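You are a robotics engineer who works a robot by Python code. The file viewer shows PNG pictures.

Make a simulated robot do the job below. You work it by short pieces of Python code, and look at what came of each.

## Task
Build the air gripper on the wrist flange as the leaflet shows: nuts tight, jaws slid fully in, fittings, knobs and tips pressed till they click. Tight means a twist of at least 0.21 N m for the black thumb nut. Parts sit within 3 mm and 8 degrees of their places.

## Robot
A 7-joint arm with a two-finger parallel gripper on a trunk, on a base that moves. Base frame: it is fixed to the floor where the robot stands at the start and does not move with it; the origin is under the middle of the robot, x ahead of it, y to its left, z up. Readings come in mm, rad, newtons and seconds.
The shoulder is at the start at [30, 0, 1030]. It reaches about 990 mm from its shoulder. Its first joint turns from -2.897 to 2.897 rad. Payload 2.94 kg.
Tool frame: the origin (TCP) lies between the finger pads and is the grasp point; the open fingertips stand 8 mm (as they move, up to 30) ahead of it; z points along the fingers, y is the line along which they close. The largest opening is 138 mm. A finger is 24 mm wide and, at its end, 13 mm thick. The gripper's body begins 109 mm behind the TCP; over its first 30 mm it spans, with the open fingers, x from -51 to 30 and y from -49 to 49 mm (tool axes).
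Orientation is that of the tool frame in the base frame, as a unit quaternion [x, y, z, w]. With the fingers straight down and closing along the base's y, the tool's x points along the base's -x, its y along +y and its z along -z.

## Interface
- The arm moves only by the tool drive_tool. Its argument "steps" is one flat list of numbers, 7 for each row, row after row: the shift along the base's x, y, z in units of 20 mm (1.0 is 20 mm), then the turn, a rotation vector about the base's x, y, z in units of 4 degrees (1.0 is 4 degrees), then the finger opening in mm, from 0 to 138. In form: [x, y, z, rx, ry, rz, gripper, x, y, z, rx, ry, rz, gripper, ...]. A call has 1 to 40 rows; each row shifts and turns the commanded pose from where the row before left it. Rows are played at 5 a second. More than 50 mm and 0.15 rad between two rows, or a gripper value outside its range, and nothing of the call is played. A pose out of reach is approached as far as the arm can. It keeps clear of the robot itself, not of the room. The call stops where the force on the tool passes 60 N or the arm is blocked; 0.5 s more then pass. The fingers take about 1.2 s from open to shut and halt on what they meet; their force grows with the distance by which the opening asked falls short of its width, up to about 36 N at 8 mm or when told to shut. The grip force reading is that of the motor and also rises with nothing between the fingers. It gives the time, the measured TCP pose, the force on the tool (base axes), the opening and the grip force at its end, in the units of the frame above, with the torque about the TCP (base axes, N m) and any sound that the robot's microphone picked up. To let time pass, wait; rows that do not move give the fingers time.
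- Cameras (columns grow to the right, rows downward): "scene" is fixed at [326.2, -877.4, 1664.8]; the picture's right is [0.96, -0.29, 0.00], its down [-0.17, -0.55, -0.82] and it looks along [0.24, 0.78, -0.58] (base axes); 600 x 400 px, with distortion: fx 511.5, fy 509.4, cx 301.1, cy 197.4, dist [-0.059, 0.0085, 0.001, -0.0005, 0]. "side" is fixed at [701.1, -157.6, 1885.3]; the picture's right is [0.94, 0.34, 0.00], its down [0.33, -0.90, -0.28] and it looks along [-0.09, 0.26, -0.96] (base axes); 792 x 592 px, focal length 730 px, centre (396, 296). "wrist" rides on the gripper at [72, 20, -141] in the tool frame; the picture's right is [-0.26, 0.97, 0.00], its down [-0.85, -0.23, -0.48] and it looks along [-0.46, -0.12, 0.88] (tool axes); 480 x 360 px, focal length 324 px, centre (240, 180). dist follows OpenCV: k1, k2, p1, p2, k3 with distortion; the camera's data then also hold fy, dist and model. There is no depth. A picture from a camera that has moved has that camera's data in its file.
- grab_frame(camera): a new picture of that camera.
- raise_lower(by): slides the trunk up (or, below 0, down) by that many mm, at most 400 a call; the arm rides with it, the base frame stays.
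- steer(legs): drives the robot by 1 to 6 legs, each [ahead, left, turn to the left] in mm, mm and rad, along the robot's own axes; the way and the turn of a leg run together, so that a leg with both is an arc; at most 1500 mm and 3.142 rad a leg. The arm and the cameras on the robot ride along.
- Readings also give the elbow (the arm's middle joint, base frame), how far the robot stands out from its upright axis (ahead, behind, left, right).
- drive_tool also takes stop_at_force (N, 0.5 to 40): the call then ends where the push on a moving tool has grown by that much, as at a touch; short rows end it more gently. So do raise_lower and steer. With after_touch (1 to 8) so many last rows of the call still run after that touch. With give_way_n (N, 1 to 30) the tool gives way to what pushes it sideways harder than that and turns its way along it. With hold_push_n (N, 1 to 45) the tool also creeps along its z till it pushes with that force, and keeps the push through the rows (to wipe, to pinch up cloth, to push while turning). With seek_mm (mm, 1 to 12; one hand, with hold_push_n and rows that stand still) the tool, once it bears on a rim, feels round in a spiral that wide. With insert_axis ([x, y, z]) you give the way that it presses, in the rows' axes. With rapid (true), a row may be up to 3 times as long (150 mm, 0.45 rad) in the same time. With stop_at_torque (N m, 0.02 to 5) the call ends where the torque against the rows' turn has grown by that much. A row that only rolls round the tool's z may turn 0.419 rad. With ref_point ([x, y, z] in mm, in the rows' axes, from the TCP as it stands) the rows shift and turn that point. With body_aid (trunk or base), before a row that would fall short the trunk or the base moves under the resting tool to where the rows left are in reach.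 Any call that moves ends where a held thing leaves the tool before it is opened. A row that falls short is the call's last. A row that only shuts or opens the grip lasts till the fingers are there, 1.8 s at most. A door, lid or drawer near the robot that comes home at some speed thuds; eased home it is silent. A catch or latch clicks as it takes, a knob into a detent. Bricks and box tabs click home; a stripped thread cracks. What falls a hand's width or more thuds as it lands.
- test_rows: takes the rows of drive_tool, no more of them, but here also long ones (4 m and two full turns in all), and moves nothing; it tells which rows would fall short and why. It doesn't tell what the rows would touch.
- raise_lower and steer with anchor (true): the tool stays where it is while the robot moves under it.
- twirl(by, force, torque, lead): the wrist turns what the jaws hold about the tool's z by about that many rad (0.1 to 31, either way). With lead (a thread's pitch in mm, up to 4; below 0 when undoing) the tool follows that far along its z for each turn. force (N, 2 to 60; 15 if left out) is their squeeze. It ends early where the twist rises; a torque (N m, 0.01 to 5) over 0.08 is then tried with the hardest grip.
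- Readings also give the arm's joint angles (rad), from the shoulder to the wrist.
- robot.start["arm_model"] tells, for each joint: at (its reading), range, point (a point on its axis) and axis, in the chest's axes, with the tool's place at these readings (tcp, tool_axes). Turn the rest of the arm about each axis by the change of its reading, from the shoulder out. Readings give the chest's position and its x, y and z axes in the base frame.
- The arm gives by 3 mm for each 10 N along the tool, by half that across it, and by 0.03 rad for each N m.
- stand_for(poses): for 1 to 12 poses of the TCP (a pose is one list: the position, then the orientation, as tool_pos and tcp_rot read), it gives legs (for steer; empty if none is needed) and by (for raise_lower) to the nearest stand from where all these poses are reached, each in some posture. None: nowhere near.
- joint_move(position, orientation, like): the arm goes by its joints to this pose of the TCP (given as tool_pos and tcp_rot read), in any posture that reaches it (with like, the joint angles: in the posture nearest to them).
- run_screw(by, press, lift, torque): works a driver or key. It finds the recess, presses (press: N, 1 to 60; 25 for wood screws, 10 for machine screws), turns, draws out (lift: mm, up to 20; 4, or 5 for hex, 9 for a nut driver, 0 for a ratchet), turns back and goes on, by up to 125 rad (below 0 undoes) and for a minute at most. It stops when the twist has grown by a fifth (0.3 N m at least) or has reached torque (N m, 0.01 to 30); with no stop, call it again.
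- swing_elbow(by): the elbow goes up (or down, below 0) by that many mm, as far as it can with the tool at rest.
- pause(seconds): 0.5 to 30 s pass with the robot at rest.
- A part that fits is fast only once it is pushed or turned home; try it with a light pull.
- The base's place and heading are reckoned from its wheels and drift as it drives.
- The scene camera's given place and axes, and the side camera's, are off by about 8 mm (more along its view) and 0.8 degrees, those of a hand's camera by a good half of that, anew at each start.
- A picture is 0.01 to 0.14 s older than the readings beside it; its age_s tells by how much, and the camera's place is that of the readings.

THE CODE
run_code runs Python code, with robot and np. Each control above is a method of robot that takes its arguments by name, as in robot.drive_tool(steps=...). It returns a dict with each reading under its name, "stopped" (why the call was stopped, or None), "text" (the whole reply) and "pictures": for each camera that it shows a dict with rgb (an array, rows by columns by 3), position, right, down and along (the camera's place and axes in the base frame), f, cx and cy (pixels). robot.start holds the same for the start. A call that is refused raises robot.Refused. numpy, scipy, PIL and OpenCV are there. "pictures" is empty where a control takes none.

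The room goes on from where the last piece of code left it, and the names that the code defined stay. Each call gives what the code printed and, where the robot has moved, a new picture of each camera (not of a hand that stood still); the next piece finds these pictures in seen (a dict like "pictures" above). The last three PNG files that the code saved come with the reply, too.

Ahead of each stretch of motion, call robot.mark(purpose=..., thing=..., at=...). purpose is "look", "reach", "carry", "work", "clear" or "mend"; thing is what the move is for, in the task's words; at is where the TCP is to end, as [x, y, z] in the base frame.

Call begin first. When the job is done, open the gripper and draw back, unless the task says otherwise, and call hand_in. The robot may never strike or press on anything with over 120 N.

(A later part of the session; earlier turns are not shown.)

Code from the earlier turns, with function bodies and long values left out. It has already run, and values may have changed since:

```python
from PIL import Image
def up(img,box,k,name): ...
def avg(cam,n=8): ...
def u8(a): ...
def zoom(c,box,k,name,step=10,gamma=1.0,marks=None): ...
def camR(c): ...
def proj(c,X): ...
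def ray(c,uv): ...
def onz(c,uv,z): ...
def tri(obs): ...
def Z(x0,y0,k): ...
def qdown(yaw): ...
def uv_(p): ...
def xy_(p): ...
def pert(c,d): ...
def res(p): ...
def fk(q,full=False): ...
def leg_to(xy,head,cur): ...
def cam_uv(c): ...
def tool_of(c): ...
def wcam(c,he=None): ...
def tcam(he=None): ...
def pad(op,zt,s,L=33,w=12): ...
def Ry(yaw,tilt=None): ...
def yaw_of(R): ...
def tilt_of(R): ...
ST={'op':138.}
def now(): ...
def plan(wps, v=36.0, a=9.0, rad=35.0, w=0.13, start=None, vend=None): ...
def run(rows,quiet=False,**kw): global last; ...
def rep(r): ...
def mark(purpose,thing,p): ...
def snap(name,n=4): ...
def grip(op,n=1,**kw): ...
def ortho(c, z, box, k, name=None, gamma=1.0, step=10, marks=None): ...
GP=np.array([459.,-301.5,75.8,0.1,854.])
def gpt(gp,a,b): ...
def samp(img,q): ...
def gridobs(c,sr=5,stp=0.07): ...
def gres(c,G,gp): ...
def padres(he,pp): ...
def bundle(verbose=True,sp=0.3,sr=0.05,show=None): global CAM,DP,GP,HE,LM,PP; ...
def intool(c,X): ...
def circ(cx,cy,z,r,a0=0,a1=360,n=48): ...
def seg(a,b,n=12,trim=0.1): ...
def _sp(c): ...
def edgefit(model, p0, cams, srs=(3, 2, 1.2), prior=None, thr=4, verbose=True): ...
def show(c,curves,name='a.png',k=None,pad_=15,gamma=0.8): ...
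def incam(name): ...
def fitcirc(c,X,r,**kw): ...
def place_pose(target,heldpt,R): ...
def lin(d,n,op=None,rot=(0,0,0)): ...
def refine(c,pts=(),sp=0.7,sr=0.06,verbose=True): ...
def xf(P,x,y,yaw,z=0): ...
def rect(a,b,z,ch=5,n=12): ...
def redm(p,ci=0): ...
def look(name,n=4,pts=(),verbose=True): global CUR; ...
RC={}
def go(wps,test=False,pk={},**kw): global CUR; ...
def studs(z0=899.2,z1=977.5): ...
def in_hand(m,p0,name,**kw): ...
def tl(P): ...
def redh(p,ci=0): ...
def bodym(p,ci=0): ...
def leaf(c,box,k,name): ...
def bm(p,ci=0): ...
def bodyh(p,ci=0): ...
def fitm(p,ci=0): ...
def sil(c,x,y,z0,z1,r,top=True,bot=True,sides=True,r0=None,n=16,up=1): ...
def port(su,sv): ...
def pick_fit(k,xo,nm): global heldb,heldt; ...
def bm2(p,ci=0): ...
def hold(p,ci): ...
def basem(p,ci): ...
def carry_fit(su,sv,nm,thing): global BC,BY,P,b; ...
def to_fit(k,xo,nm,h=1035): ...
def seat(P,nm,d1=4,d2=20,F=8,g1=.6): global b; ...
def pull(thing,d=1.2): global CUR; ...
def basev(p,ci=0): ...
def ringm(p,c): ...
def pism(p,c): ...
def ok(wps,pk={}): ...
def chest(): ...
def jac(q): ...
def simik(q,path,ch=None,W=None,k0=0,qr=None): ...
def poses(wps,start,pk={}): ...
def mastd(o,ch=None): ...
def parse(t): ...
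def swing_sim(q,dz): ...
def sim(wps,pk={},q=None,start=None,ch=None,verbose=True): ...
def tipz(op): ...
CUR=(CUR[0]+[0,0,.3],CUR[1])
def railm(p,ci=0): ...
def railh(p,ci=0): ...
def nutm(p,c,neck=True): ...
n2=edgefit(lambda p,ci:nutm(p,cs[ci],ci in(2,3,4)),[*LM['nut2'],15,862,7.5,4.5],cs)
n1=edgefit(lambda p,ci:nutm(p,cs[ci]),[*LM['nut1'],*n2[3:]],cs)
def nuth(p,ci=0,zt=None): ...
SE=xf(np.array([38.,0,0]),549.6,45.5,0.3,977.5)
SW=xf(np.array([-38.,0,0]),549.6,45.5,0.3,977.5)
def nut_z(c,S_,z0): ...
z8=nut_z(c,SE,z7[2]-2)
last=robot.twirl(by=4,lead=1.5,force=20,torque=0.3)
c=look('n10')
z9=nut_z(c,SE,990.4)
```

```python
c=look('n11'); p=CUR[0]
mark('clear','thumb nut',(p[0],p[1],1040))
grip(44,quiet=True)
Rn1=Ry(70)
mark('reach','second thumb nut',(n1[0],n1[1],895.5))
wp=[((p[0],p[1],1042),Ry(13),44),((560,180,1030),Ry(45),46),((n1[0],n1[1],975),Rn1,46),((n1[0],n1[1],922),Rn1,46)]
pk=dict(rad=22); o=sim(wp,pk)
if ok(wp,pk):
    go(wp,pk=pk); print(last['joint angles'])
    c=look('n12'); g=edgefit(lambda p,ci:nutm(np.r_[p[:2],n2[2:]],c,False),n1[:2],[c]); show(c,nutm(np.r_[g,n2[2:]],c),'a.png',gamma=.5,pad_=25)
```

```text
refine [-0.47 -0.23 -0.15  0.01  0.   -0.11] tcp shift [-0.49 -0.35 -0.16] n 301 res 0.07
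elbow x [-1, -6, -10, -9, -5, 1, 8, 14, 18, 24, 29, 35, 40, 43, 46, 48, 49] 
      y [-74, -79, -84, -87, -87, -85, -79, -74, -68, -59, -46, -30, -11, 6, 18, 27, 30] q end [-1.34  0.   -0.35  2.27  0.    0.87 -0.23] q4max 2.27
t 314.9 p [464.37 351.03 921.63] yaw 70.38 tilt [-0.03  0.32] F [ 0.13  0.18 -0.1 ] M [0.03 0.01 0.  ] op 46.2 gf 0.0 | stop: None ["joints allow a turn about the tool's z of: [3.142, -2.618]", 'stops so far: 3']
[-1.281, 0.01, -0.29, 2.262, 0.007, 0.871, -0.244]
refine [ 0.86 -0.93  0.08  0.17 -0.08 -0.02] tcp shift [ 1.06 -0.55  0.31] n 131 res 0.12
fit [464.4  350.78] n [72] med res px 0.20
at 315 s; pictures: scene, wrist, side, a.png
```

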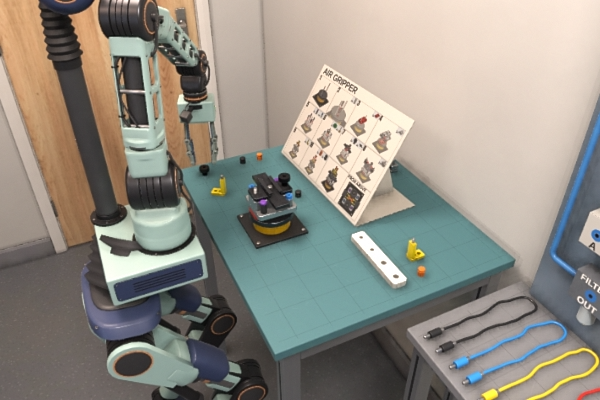

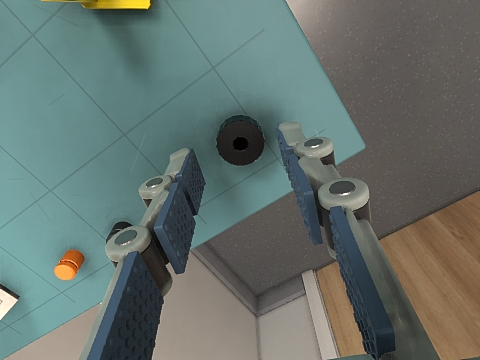

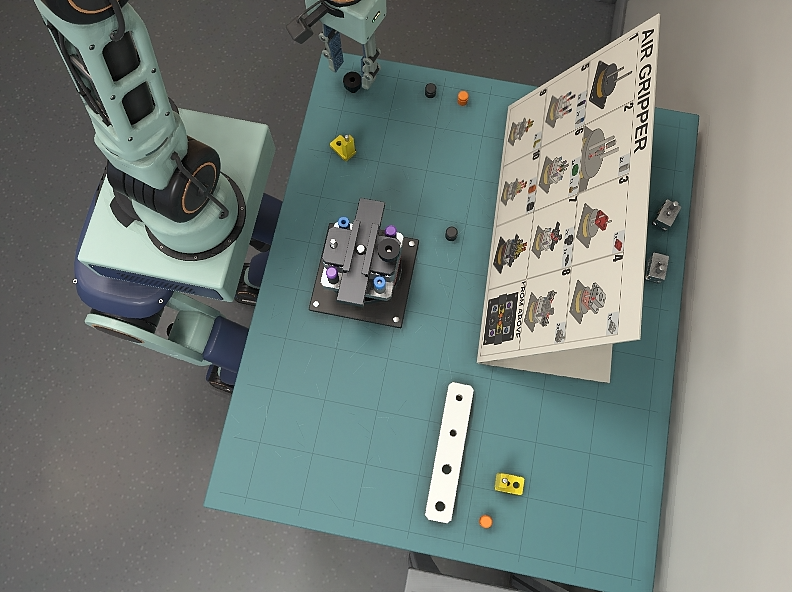

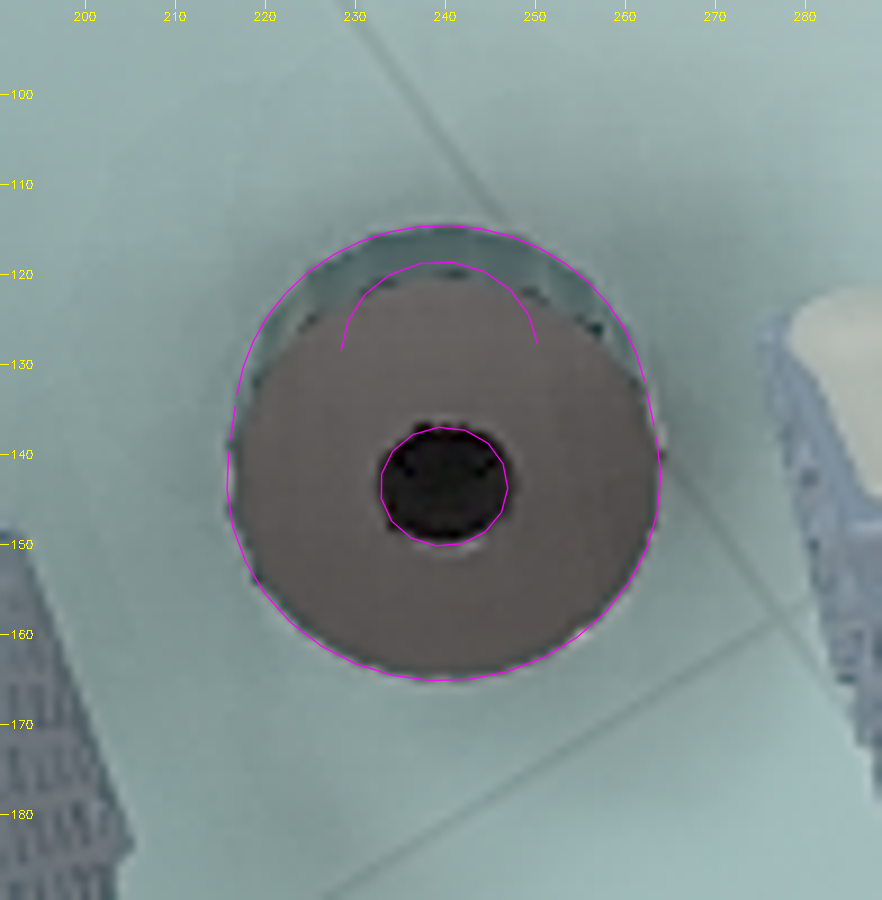

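```python
go([((g[0]+.2,g[1],895.7),Rn1,42)],quiet=True,pk=dict(v=20,a=6))
grip(0)
c=look('n13'); NZ=intool(c,[g[0],g[1],n2[2]])[2]
h=in_hand(nuth,[0,0],'n13'); heldb=np.array([h[0],h[1],NZ+n2[2]-GP[4]]); print(heldb,tilt_of(c['tR']))
Rn=Ry(110); tg=place_pose(SW+[0,0,5],heldb,Rn); p=c['tp']
wp=[((p[0],p[1],960),Rn1,0),((530,170,1050),Ry(95),0),((tg[0],tg[1],1052),Rn,0),(tg,Rn,0)]
pk=dict(rad=22); o=sim(wp,pk)
if ok(wp,pk):
    mark('carry','second thumb nut',(tg[0],tg[1],1015))
    go(wp,pk=pk); print(last['joint angles'],fk(np.array(last['joint angles']),True)[2][3])
    c=look('n14'); h=in_hand(nuth,h,'n14'); heldb[:2]=h; b=c['tp']+c['tR']@heldb; print('nut foot',b,SW,tilt_of(c['tR']))
```

```text
t 316.8 p [463.7  351.5  894.56] yaw 69.83 tilt [-0.44 -0.16] F [-1.01  0.66  1.1 ] M [0.02 0.02 0.  ] op 29.3 gf 36.1 | stop: None ['mean force: [-0.17, -0.33, 0.15]', "joints allow a turn about the tool's z of: [3.142, -2.793]", 'stops so far: 3']
refine [ 0.71 -0.61  0.6   0.15 -0.04  0.03] tcp shift [ 0.76 -0.24  0.78] n 108 res 0.14
fit [ 0.51 -0.15] n [44] med res px 0.20
[ 0.51 -0.15 45.97] [-0.3 -0.2]
elbow x [54, 51, 46, 41, 33, 25, 17, 9, 2, -5, -18, -32, -44, -51, -51, -50] 
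      y [45, 36, 21, 1, -25, -49, -71, -91, -108, -127, -151, -176, -196, -206, -207, -207] q end [-1.1  -0.73 -0.74  2.31 -0.47  1.43 -1.36] q4max 2.31
t 320.5 p [ 510.79   45.15 1028.55] yaw 110.03 tilt [0.03 0.06] F [ 0.48 -0.17  0.1 ] M [-0.02 -0.01 -0.06] op 29.3 gf 35.8 | stop: None ["joints allow a turn about the tool's z of: [4.014, -2.269]", 'stops so far: 3']
[-1.162, -0.768, -0.766, 2.304, -0.504, 1.463, -1.304] [ -40.59 -222.67  276.05]
refine [ 0.55 -0.51  0.54 -0.01 -0.01 -0.13] tcp shift [ 0.74 -0.52  0.52] n 266 res 0.06
fit [ 0.33 -0.23] n [44] med res px 0.29
nut foot [511.82  44.42 983.1 ] [511.6  45.3 977.5] [0.02 0.05]
at 320 s; pictures: scene, wrist, side
```

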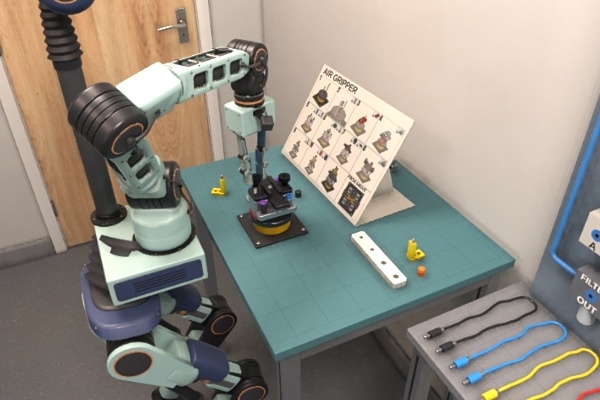

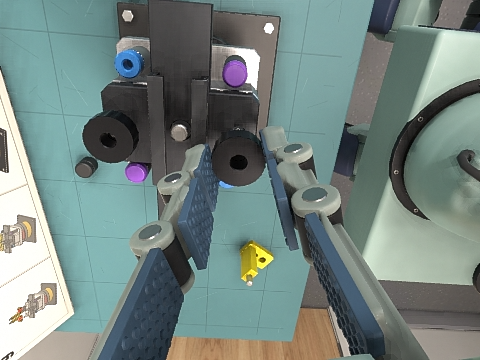

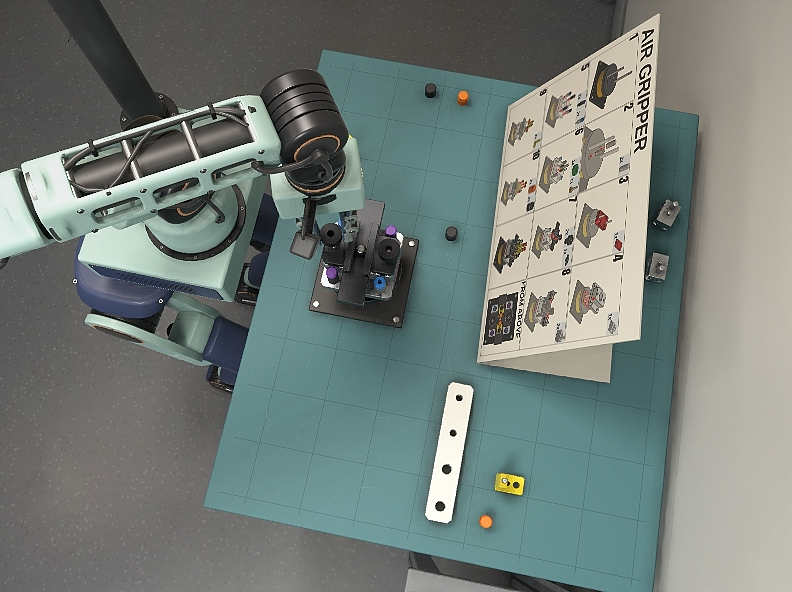

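```python
e=SW-b
run(lin([e[0]*.7,e[1]*.7,-3.5],2),quiet=True)
c=look('n15'); b=c['tp']+c['tR']@heldb; e=SW-b; print('nut foot',b,tilt_of(c['tR']))
run(lin([e[0]*.7,e[1]*.7,-.5],1)+lin([0,0,-14],8),stop_at_force=4)
c=look('n16'); b=c['tp']+c['tR']@heldb; print('nut foot',b,c['tp'],tilt_of(c['tR']))
```

```text
refine [-0.48 -0.71  0.45 -0.02  0.06 -0.04] tcp shift [-0.56 -0.76  0.42] n 265 res 0.07
nut foot [511.12  45.61 979.  ] [0.01 0.15]
t 323.6 p [ 512.4   44.8 1013.9] yaw 109.95 tilt [-0.01  0.14] F [0.6  0.62 0.  ] M [ 0.05 -0.08 -0.03] op 29.3 gf 36.3 | stop: stopped in row 9: the force on the tool changed by as much as was asked; the commanded pose now lies on the row's line, as far along as the tool got ["joints allow a turn about the tool's z of: [4.014, -2.443]", 'stops so far: 3', "stopped in row 9: the force on the tool changed by as much as was asked; the commanded pose now lies on the row's line, as far along as the tool got"]
refine [-0.82  0.49  0.48  0.07 -0.   -0.06] tcp shift [-0.73  0.66  0.57] n 264 res 0.07
nut foot [511.89  45.27 968.49] [ 511.67   45.46 1014.46] [0.05 0.13]
at 324 s; pictures: scene, wrist, side
```

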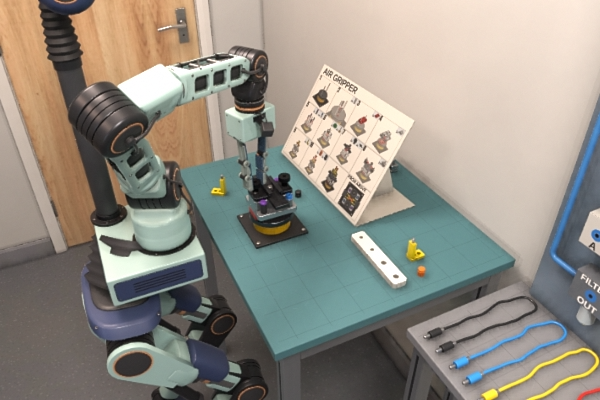

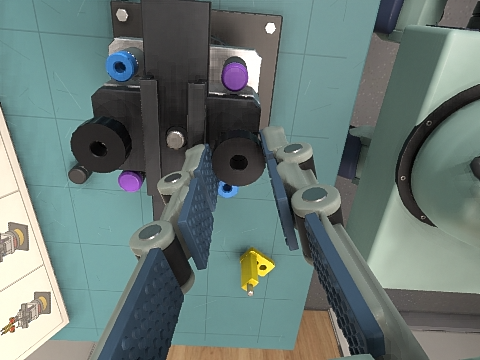

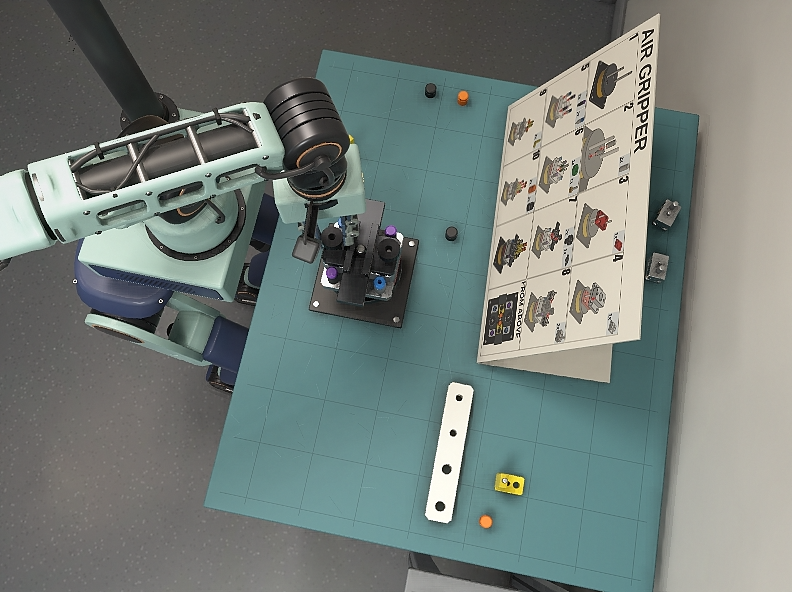

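```python
mark('work','second thumb nut',(SW[0],SW[1],1008.5))
run(lin([0,0,-.9],1),quiet=True)
last=robot.twirl(by=28,lead=1.25,force=20,torque=0.3); print(last['text'])
ST['op']=last['opening']
c=look('n17'); z9=nut_z(c,SW,990.6); print(c['tp'],yaw_of(c['tR']))
show(c,[circ(*z9,4.4),circ(*z9,14.6)],'a.png',gamma=.5)
```

```text
time_s: 382.1
tool_pos: [497.7, 121.9, 1012.1]
tcp_rot: [0.885, -0.465, -0.005, 0.004]
wrist_force: [0.3, -0.3, -0.1]
mean force: [0.2, 0.04, -0.01]
moment: [-0.05, 0.03, 0.01]
opening: 44.1
gripper_force: 0.0
joint angles: [-1.304, -0.859, -0.829, 2.34, -0.59, 1.492, -1.285]
elbow: [265.4, -137.3, 1283.5]
trunk travel left (down, up): [-252.0, 201.0]
robot x, y, heading: [240.9, 118.8, 0.149]
stands out: [313.0, 283.0, 283.0, 330.0]
chest position: [241.3, 116.5, 1031.7]
chest axes: [[0.9891, 0.1474, 0.0], [-0.1474, 0.9891, 0.0], [0.0, 0.0, 1.0]]
stops so far: 3
fingers rolled: 15.603
strokes: 6
refine [-0.66 -0.66  0.37  0.02  0.02  0.01] tcp shift [-0.72 -0.61  0.4 ] n 278 res 0.06
fit [511.92  45.11 992.58] n [55] med res px 0.32
[ 511.98   45.06 1011.44] 115.94637389363403
at 382 s; pictures: scene, wrist, side, a.png
```

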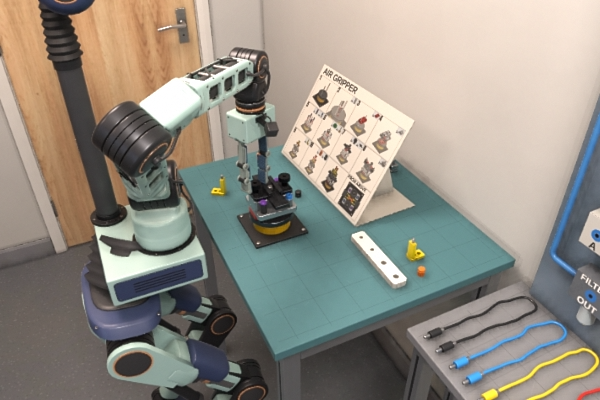

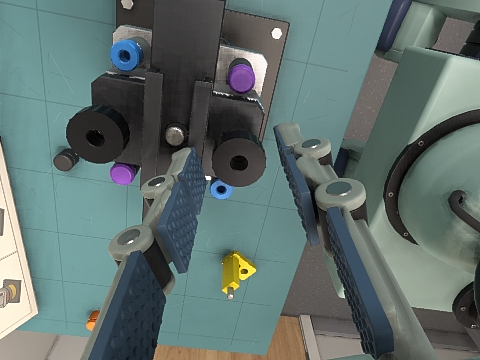

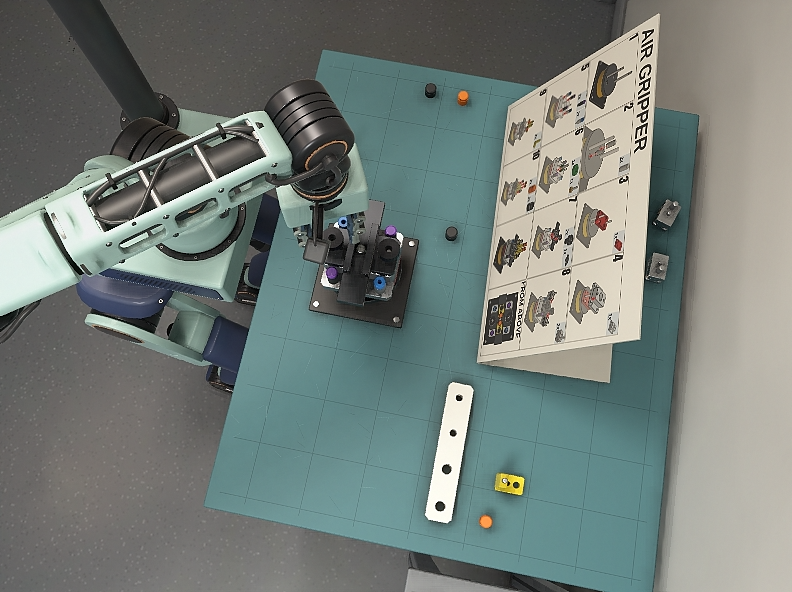

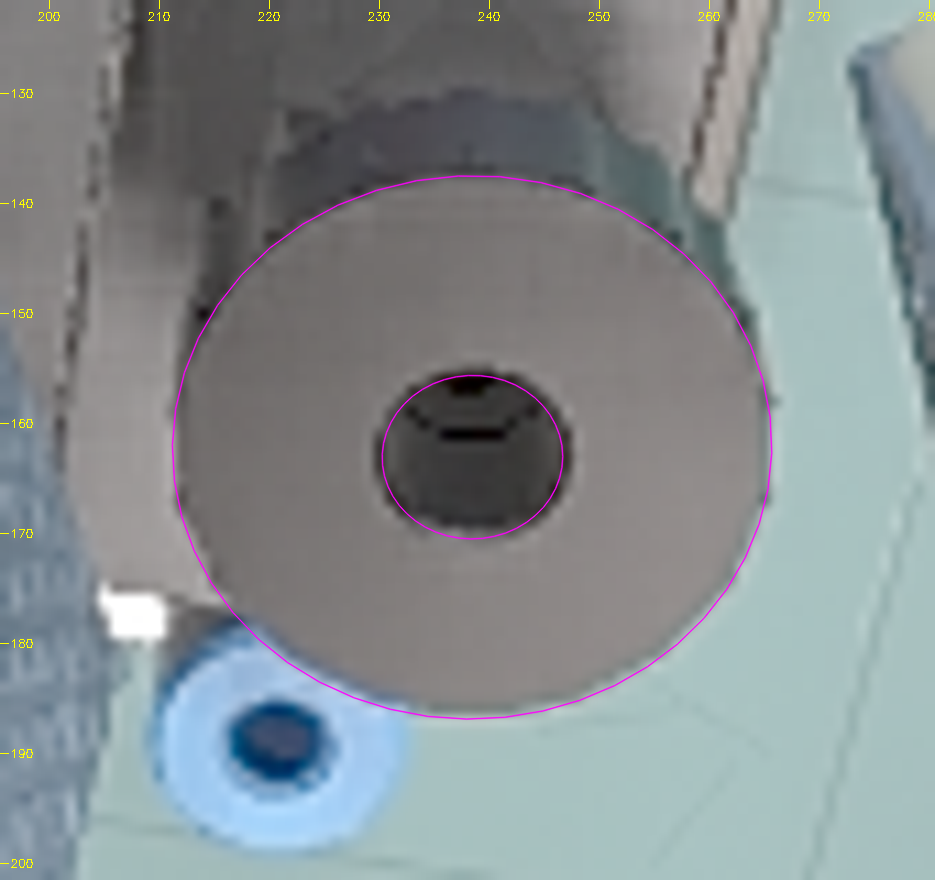

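```python
last=robot.twirl(by=15,lead=1.25,force=20,torque=0.3); print(last['text'])
ST['op']=last['opening']
c=look('n18'); z9=nut_z(c,SW,990.6); print(c['tp'],yaw_of(c['tR']))
```

```text
time_s: 420.2
tool_pos: [498.0, 121.2, 1009.8]
tcp_rot: [0.279, 0.96, 0.0, -0.004]
wrist_force: [-0.3, 0.4, 0.2]
mean force: [0.14, -0.06, -0.05]
moment: [0.01, -0.01, 0.0]
opening: 44.1
gripper_force: 0.1
joint angles: [-0.527, -0.475, -0.48, 2.346, -0.222, 1.237, 0.881]
elbow: [173.5, 22.3, 1367.1]
trunk travel left (down, up): [-253.0, 201.0]
robot x, y, heading: [240.9, 118.8, 0.149]
stands out: [310.0, 283.0, 283.0, 283.0]
chest position: [241.3, 116.5, 1031.7]
chest axes: [[0.9891, 0.1474, 0.0], [-0.1474, 0.9891, 0.0], [0.0, 0.0, 1.0]]
stops so far: 3
fingers rolled: 9.599
strokes: 5
stopped: the twist at the wrist rose to the torque asked for
refine [ 0.69  0.07 -1.06  0.01 -0.02 -0.04] tcp shift [ 0.69  0.08 -1.06] n 341 res 0.07
fit [511.78  45.67 991.27] n [53] med res px 0.41
[ 511.09   46.03 1009.76] -41.05035914450717
at 420 s; pictures: scene, wrist, side
```

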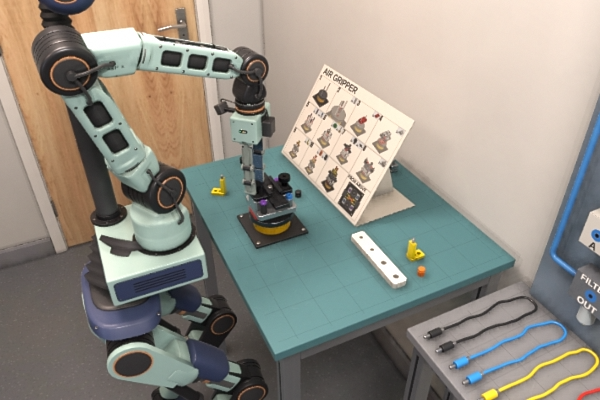

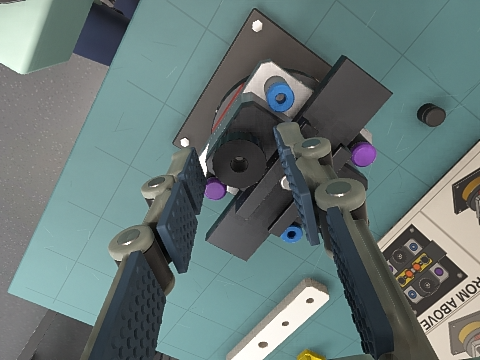

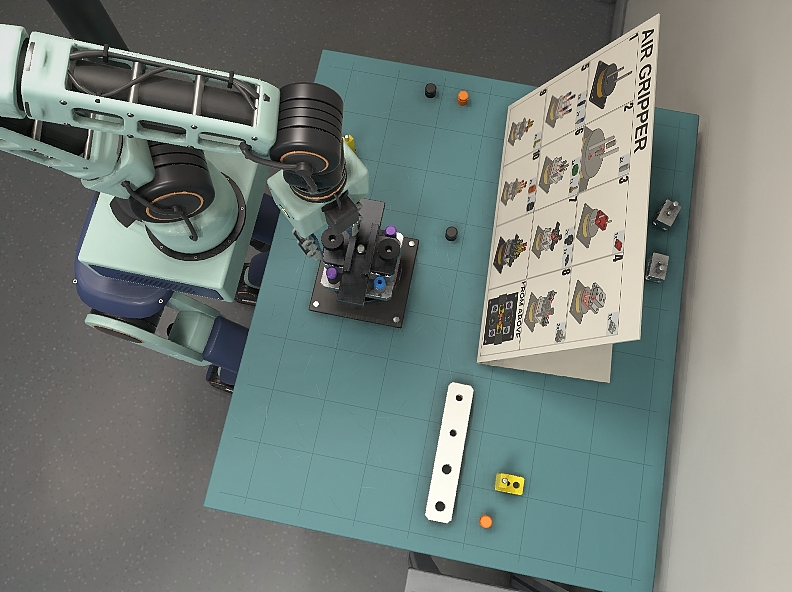

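```python
grip(0,quiet=True)
run(lin([0,0,0],5,rot=(0,0,-3))+lin([0,0,0],3),stop_at_torque=0.27)
c=look('n19')
sd=cam_uv(avg('side',12)); sideN=dict(CAM['side']); sideN['rgb']=sd['rgb']; sideN.pop('_sp',None)
ortho(sideN,873,(940,1020,105,270),8,'a.png',gamma=.6)
zoom(sideN,(635,190,695,290),12,'b.png',gamma=.6)
leaf(CAM['w1'],(0.75,0.36,1.0,0.72),10,'c.png')
```

```text
t 422.0 p [ 511.03   46.02 1010.17] yaw -41.69 tilt [0.18 0.34] F [-0.69  0.1   0.2 ] M [ 0.05  0.02 -0.05] op 29.0 gf 35.4 | stop: stopped in row 3: the torque grew by the amount asked; the commanded pose is now the measured one ["joints allow a turn about the tool's z of: [1.92, -5.061]", 'stops so far: 3', 'stopped in row 3: the torque grew by the amount asked; the commanded pose is now the measured one']
refine [-0.03 -0.05 -0.43  0.05 -0.02  0.01] tcp shift [ 0.03  0.08 -0.47] n 305 res 0.06
at 422 s; pictures: scene, wrist, side, a.png, b.png, c.png
```

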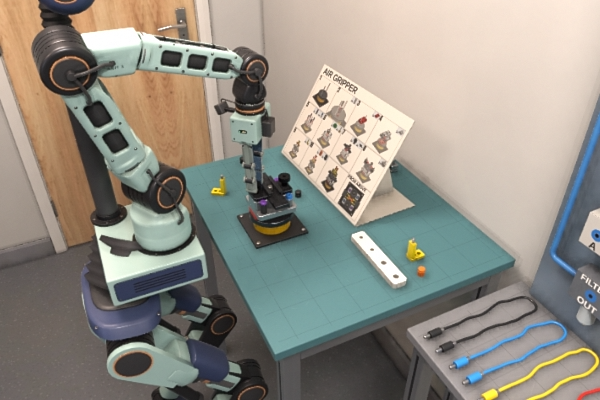

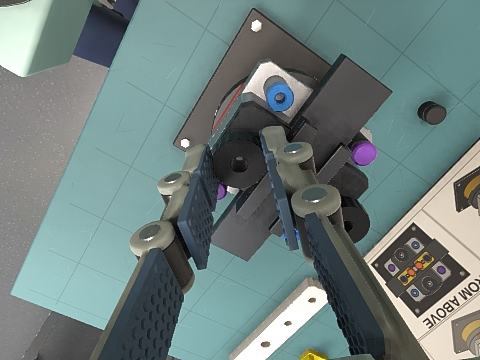

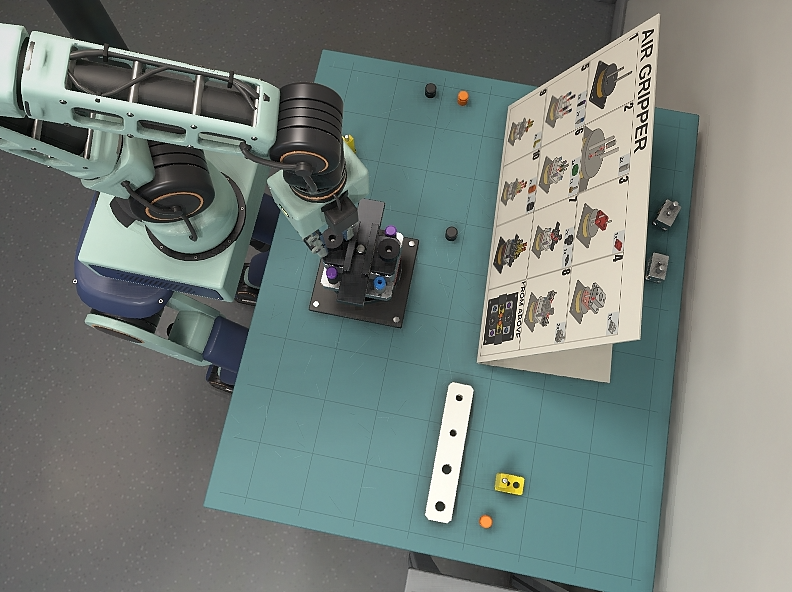

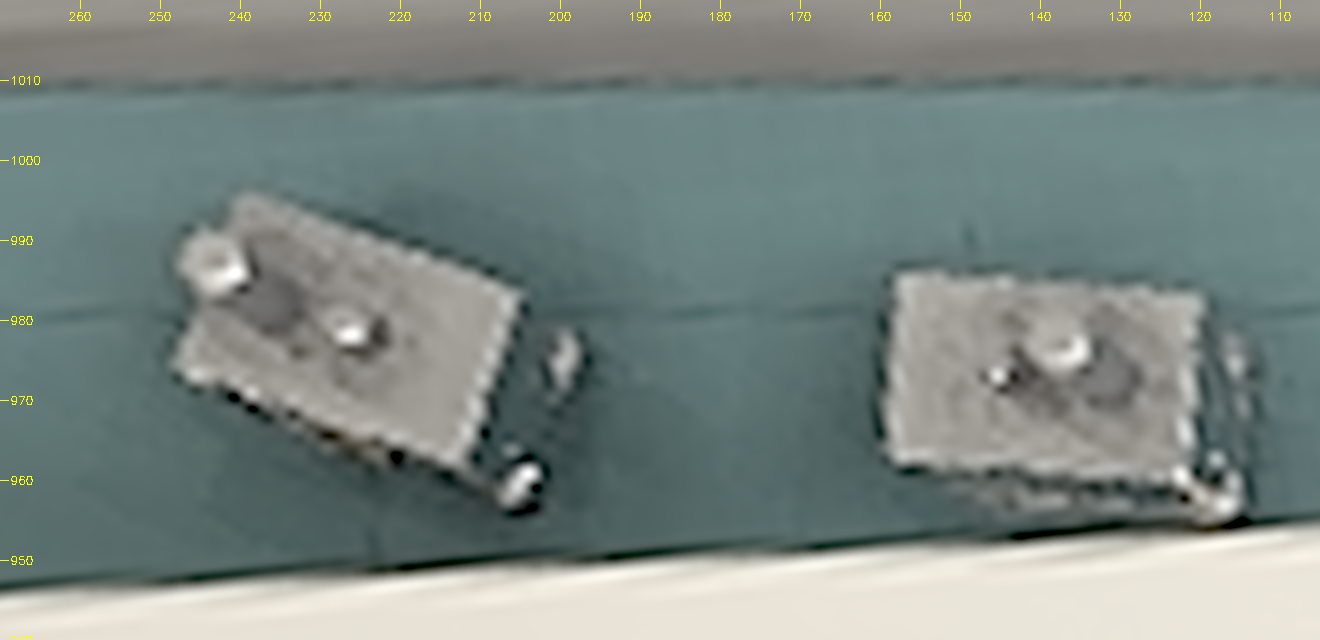

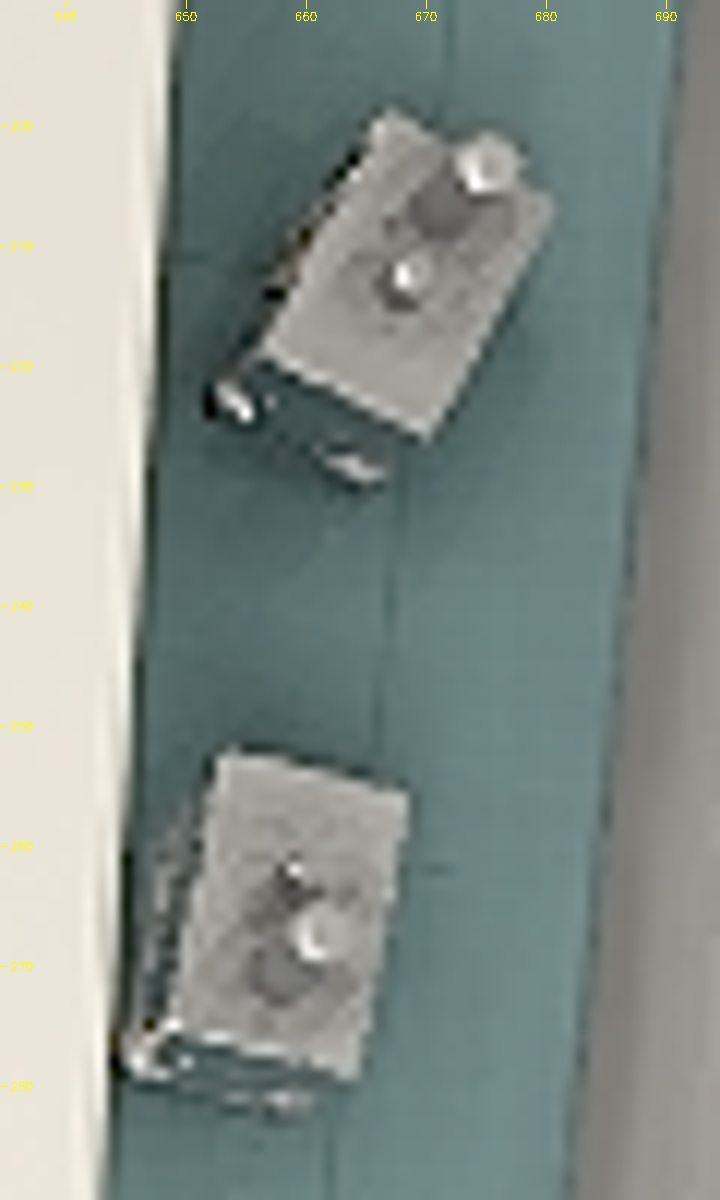

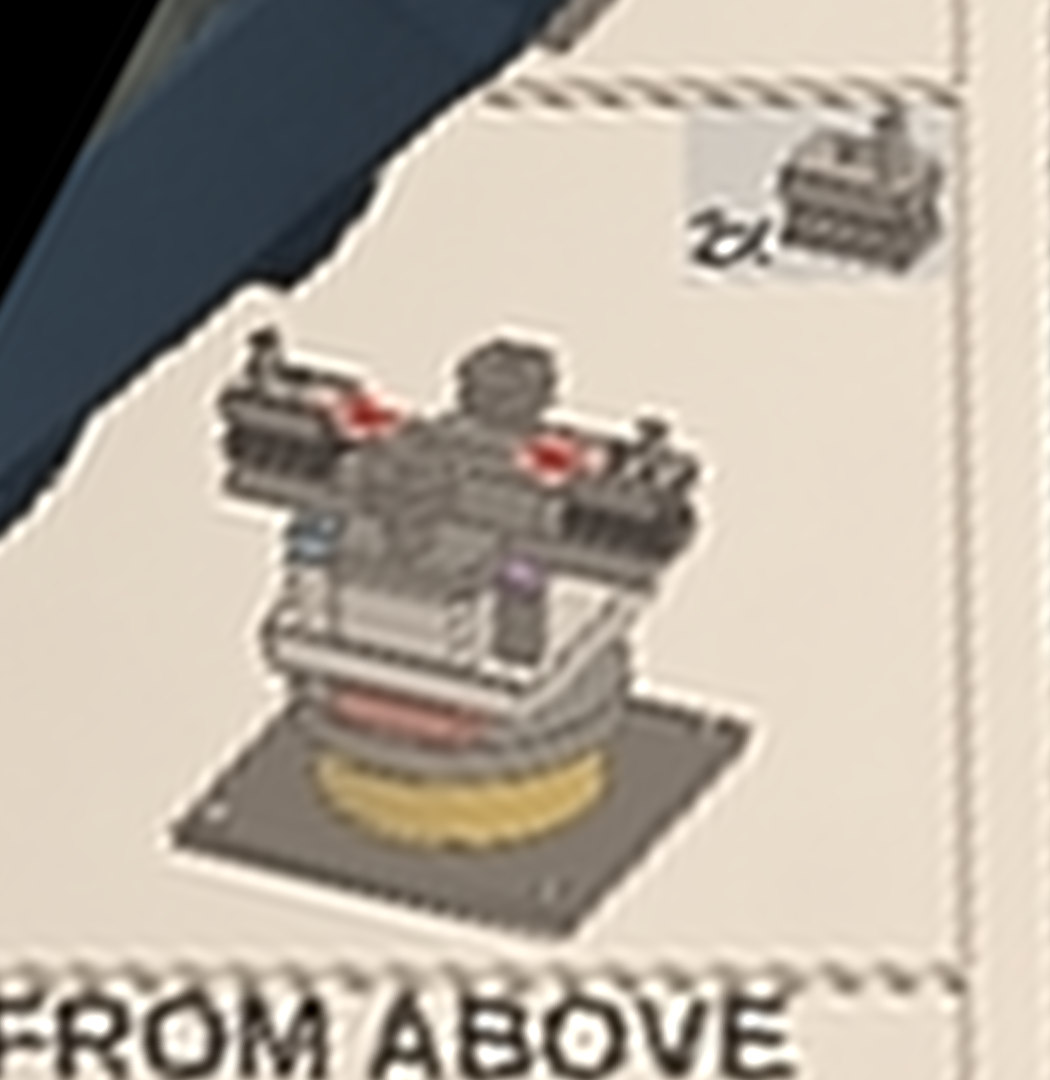

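```python
zoom(RC['n12'],(150,200,380,360),5,'a.png',gamma=.8)
zoom(RC['n1'],(150,160,480,360),4,'b.png',gamma=.7)
zoom(CAM['scene'],(200,0,430,220),5,'c.png',gamma=1.2)
```

```text
at 422 s; pictures: a.png, b.png, c.png
```

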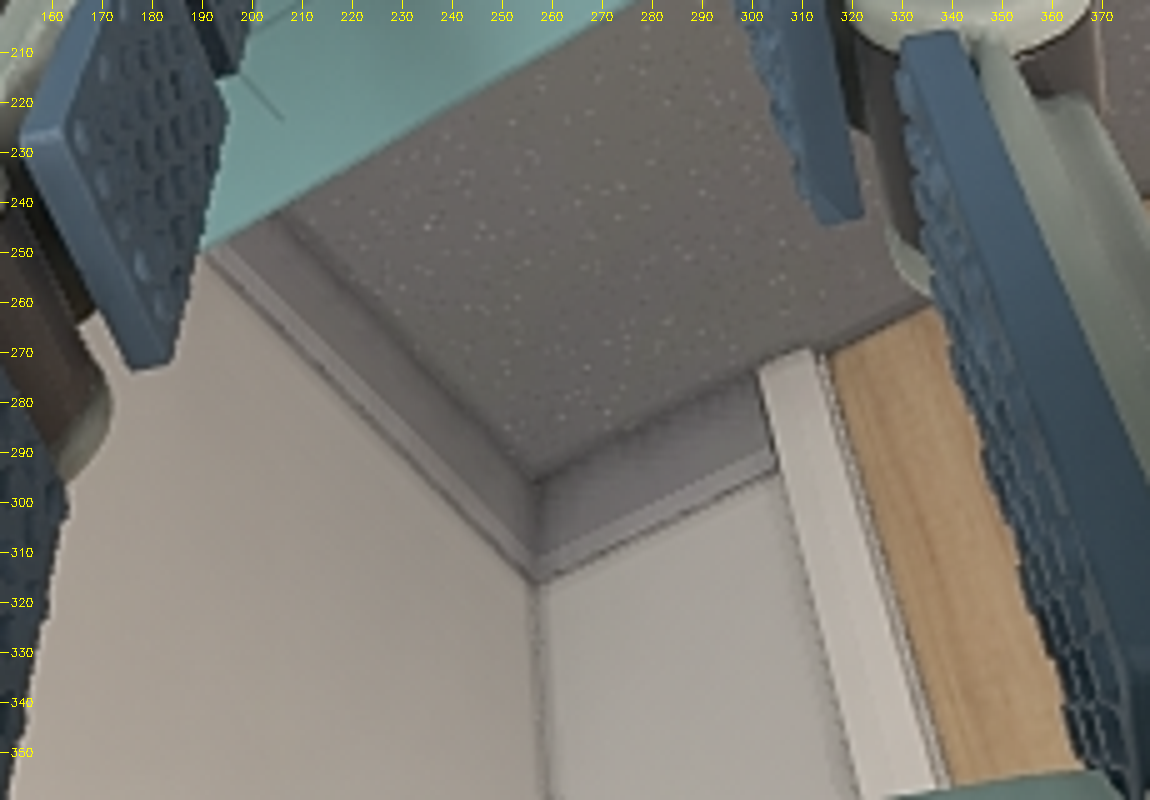

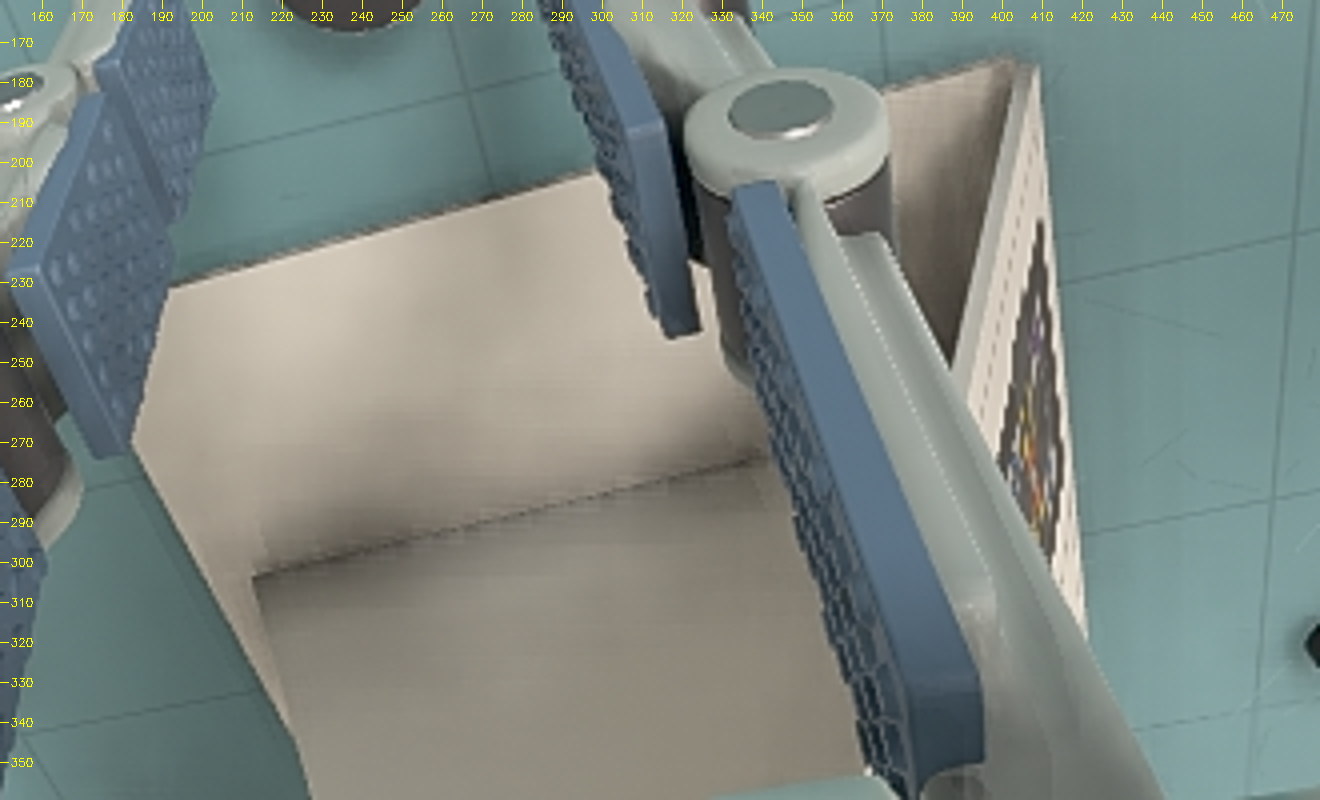

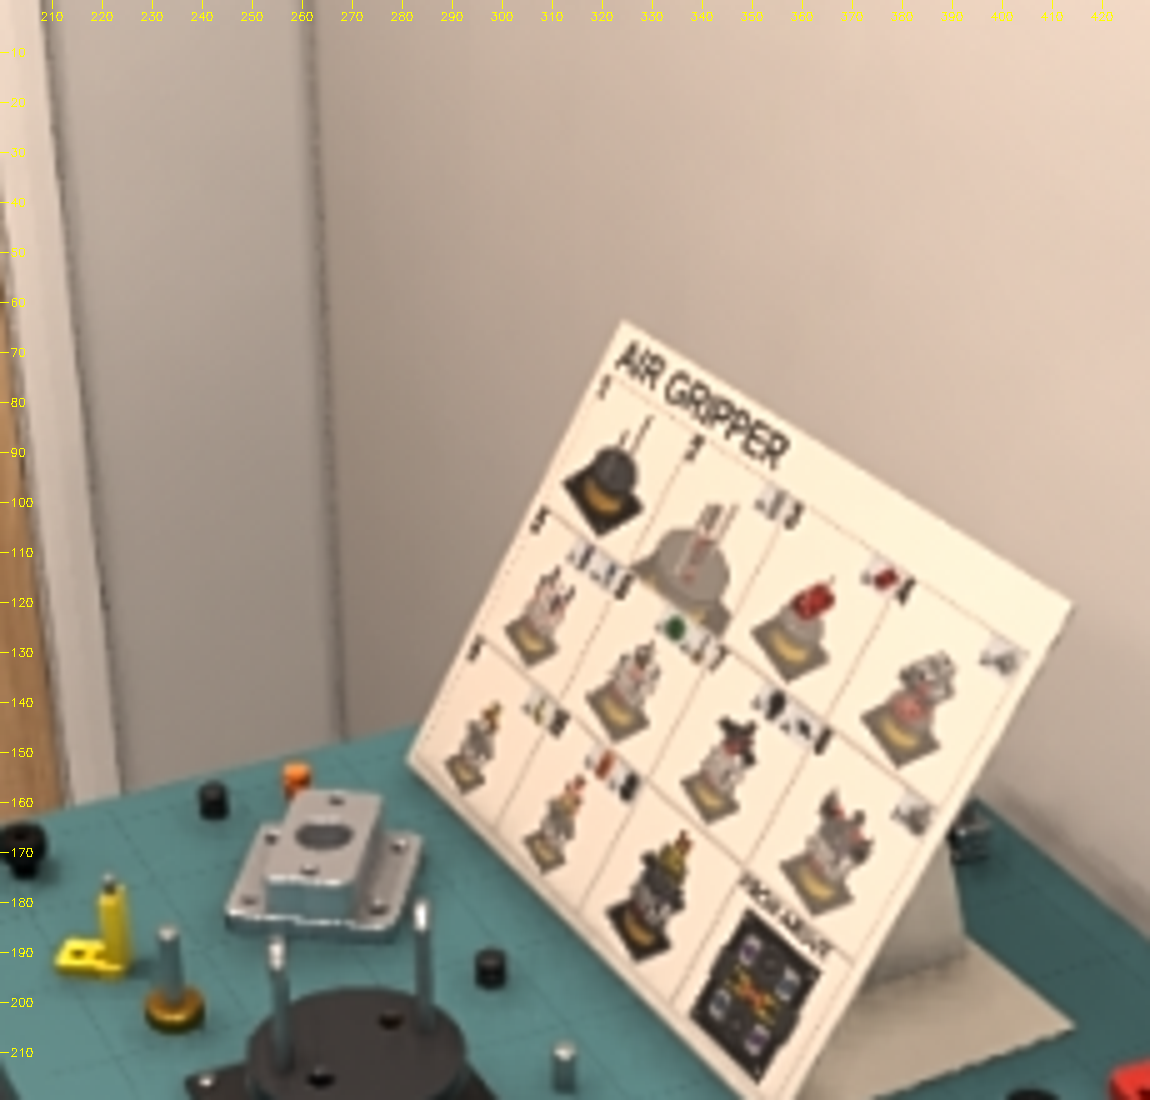

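```python
sc=avg('scene',8); sd=avg('side',8)
Image.fromarray(u8(sc['rgb'])).resize((1200,800),Image.BICUBIC).save('a.png')
Image.fromarray(u8(sd['rgb'])).resize((1188,888),Image.BICUBIC).save('b.png')
print([k for k in CAM['side'].keys()], CAM['side']['position'], CAM['scene']['position'])
leaf(RC['L1'],(0,0,1,1),3,'c.png')
```

```text
['position', 'right', 'down', 'along', 'f', 'cx', 'cy', 'age_s', 'rgb', '_sp'] [ 660.88 -266.89 1892.69] [ 185.25 -909.29 1664.63]
at 422 s; pictures: a.png, b.png, c.png
```

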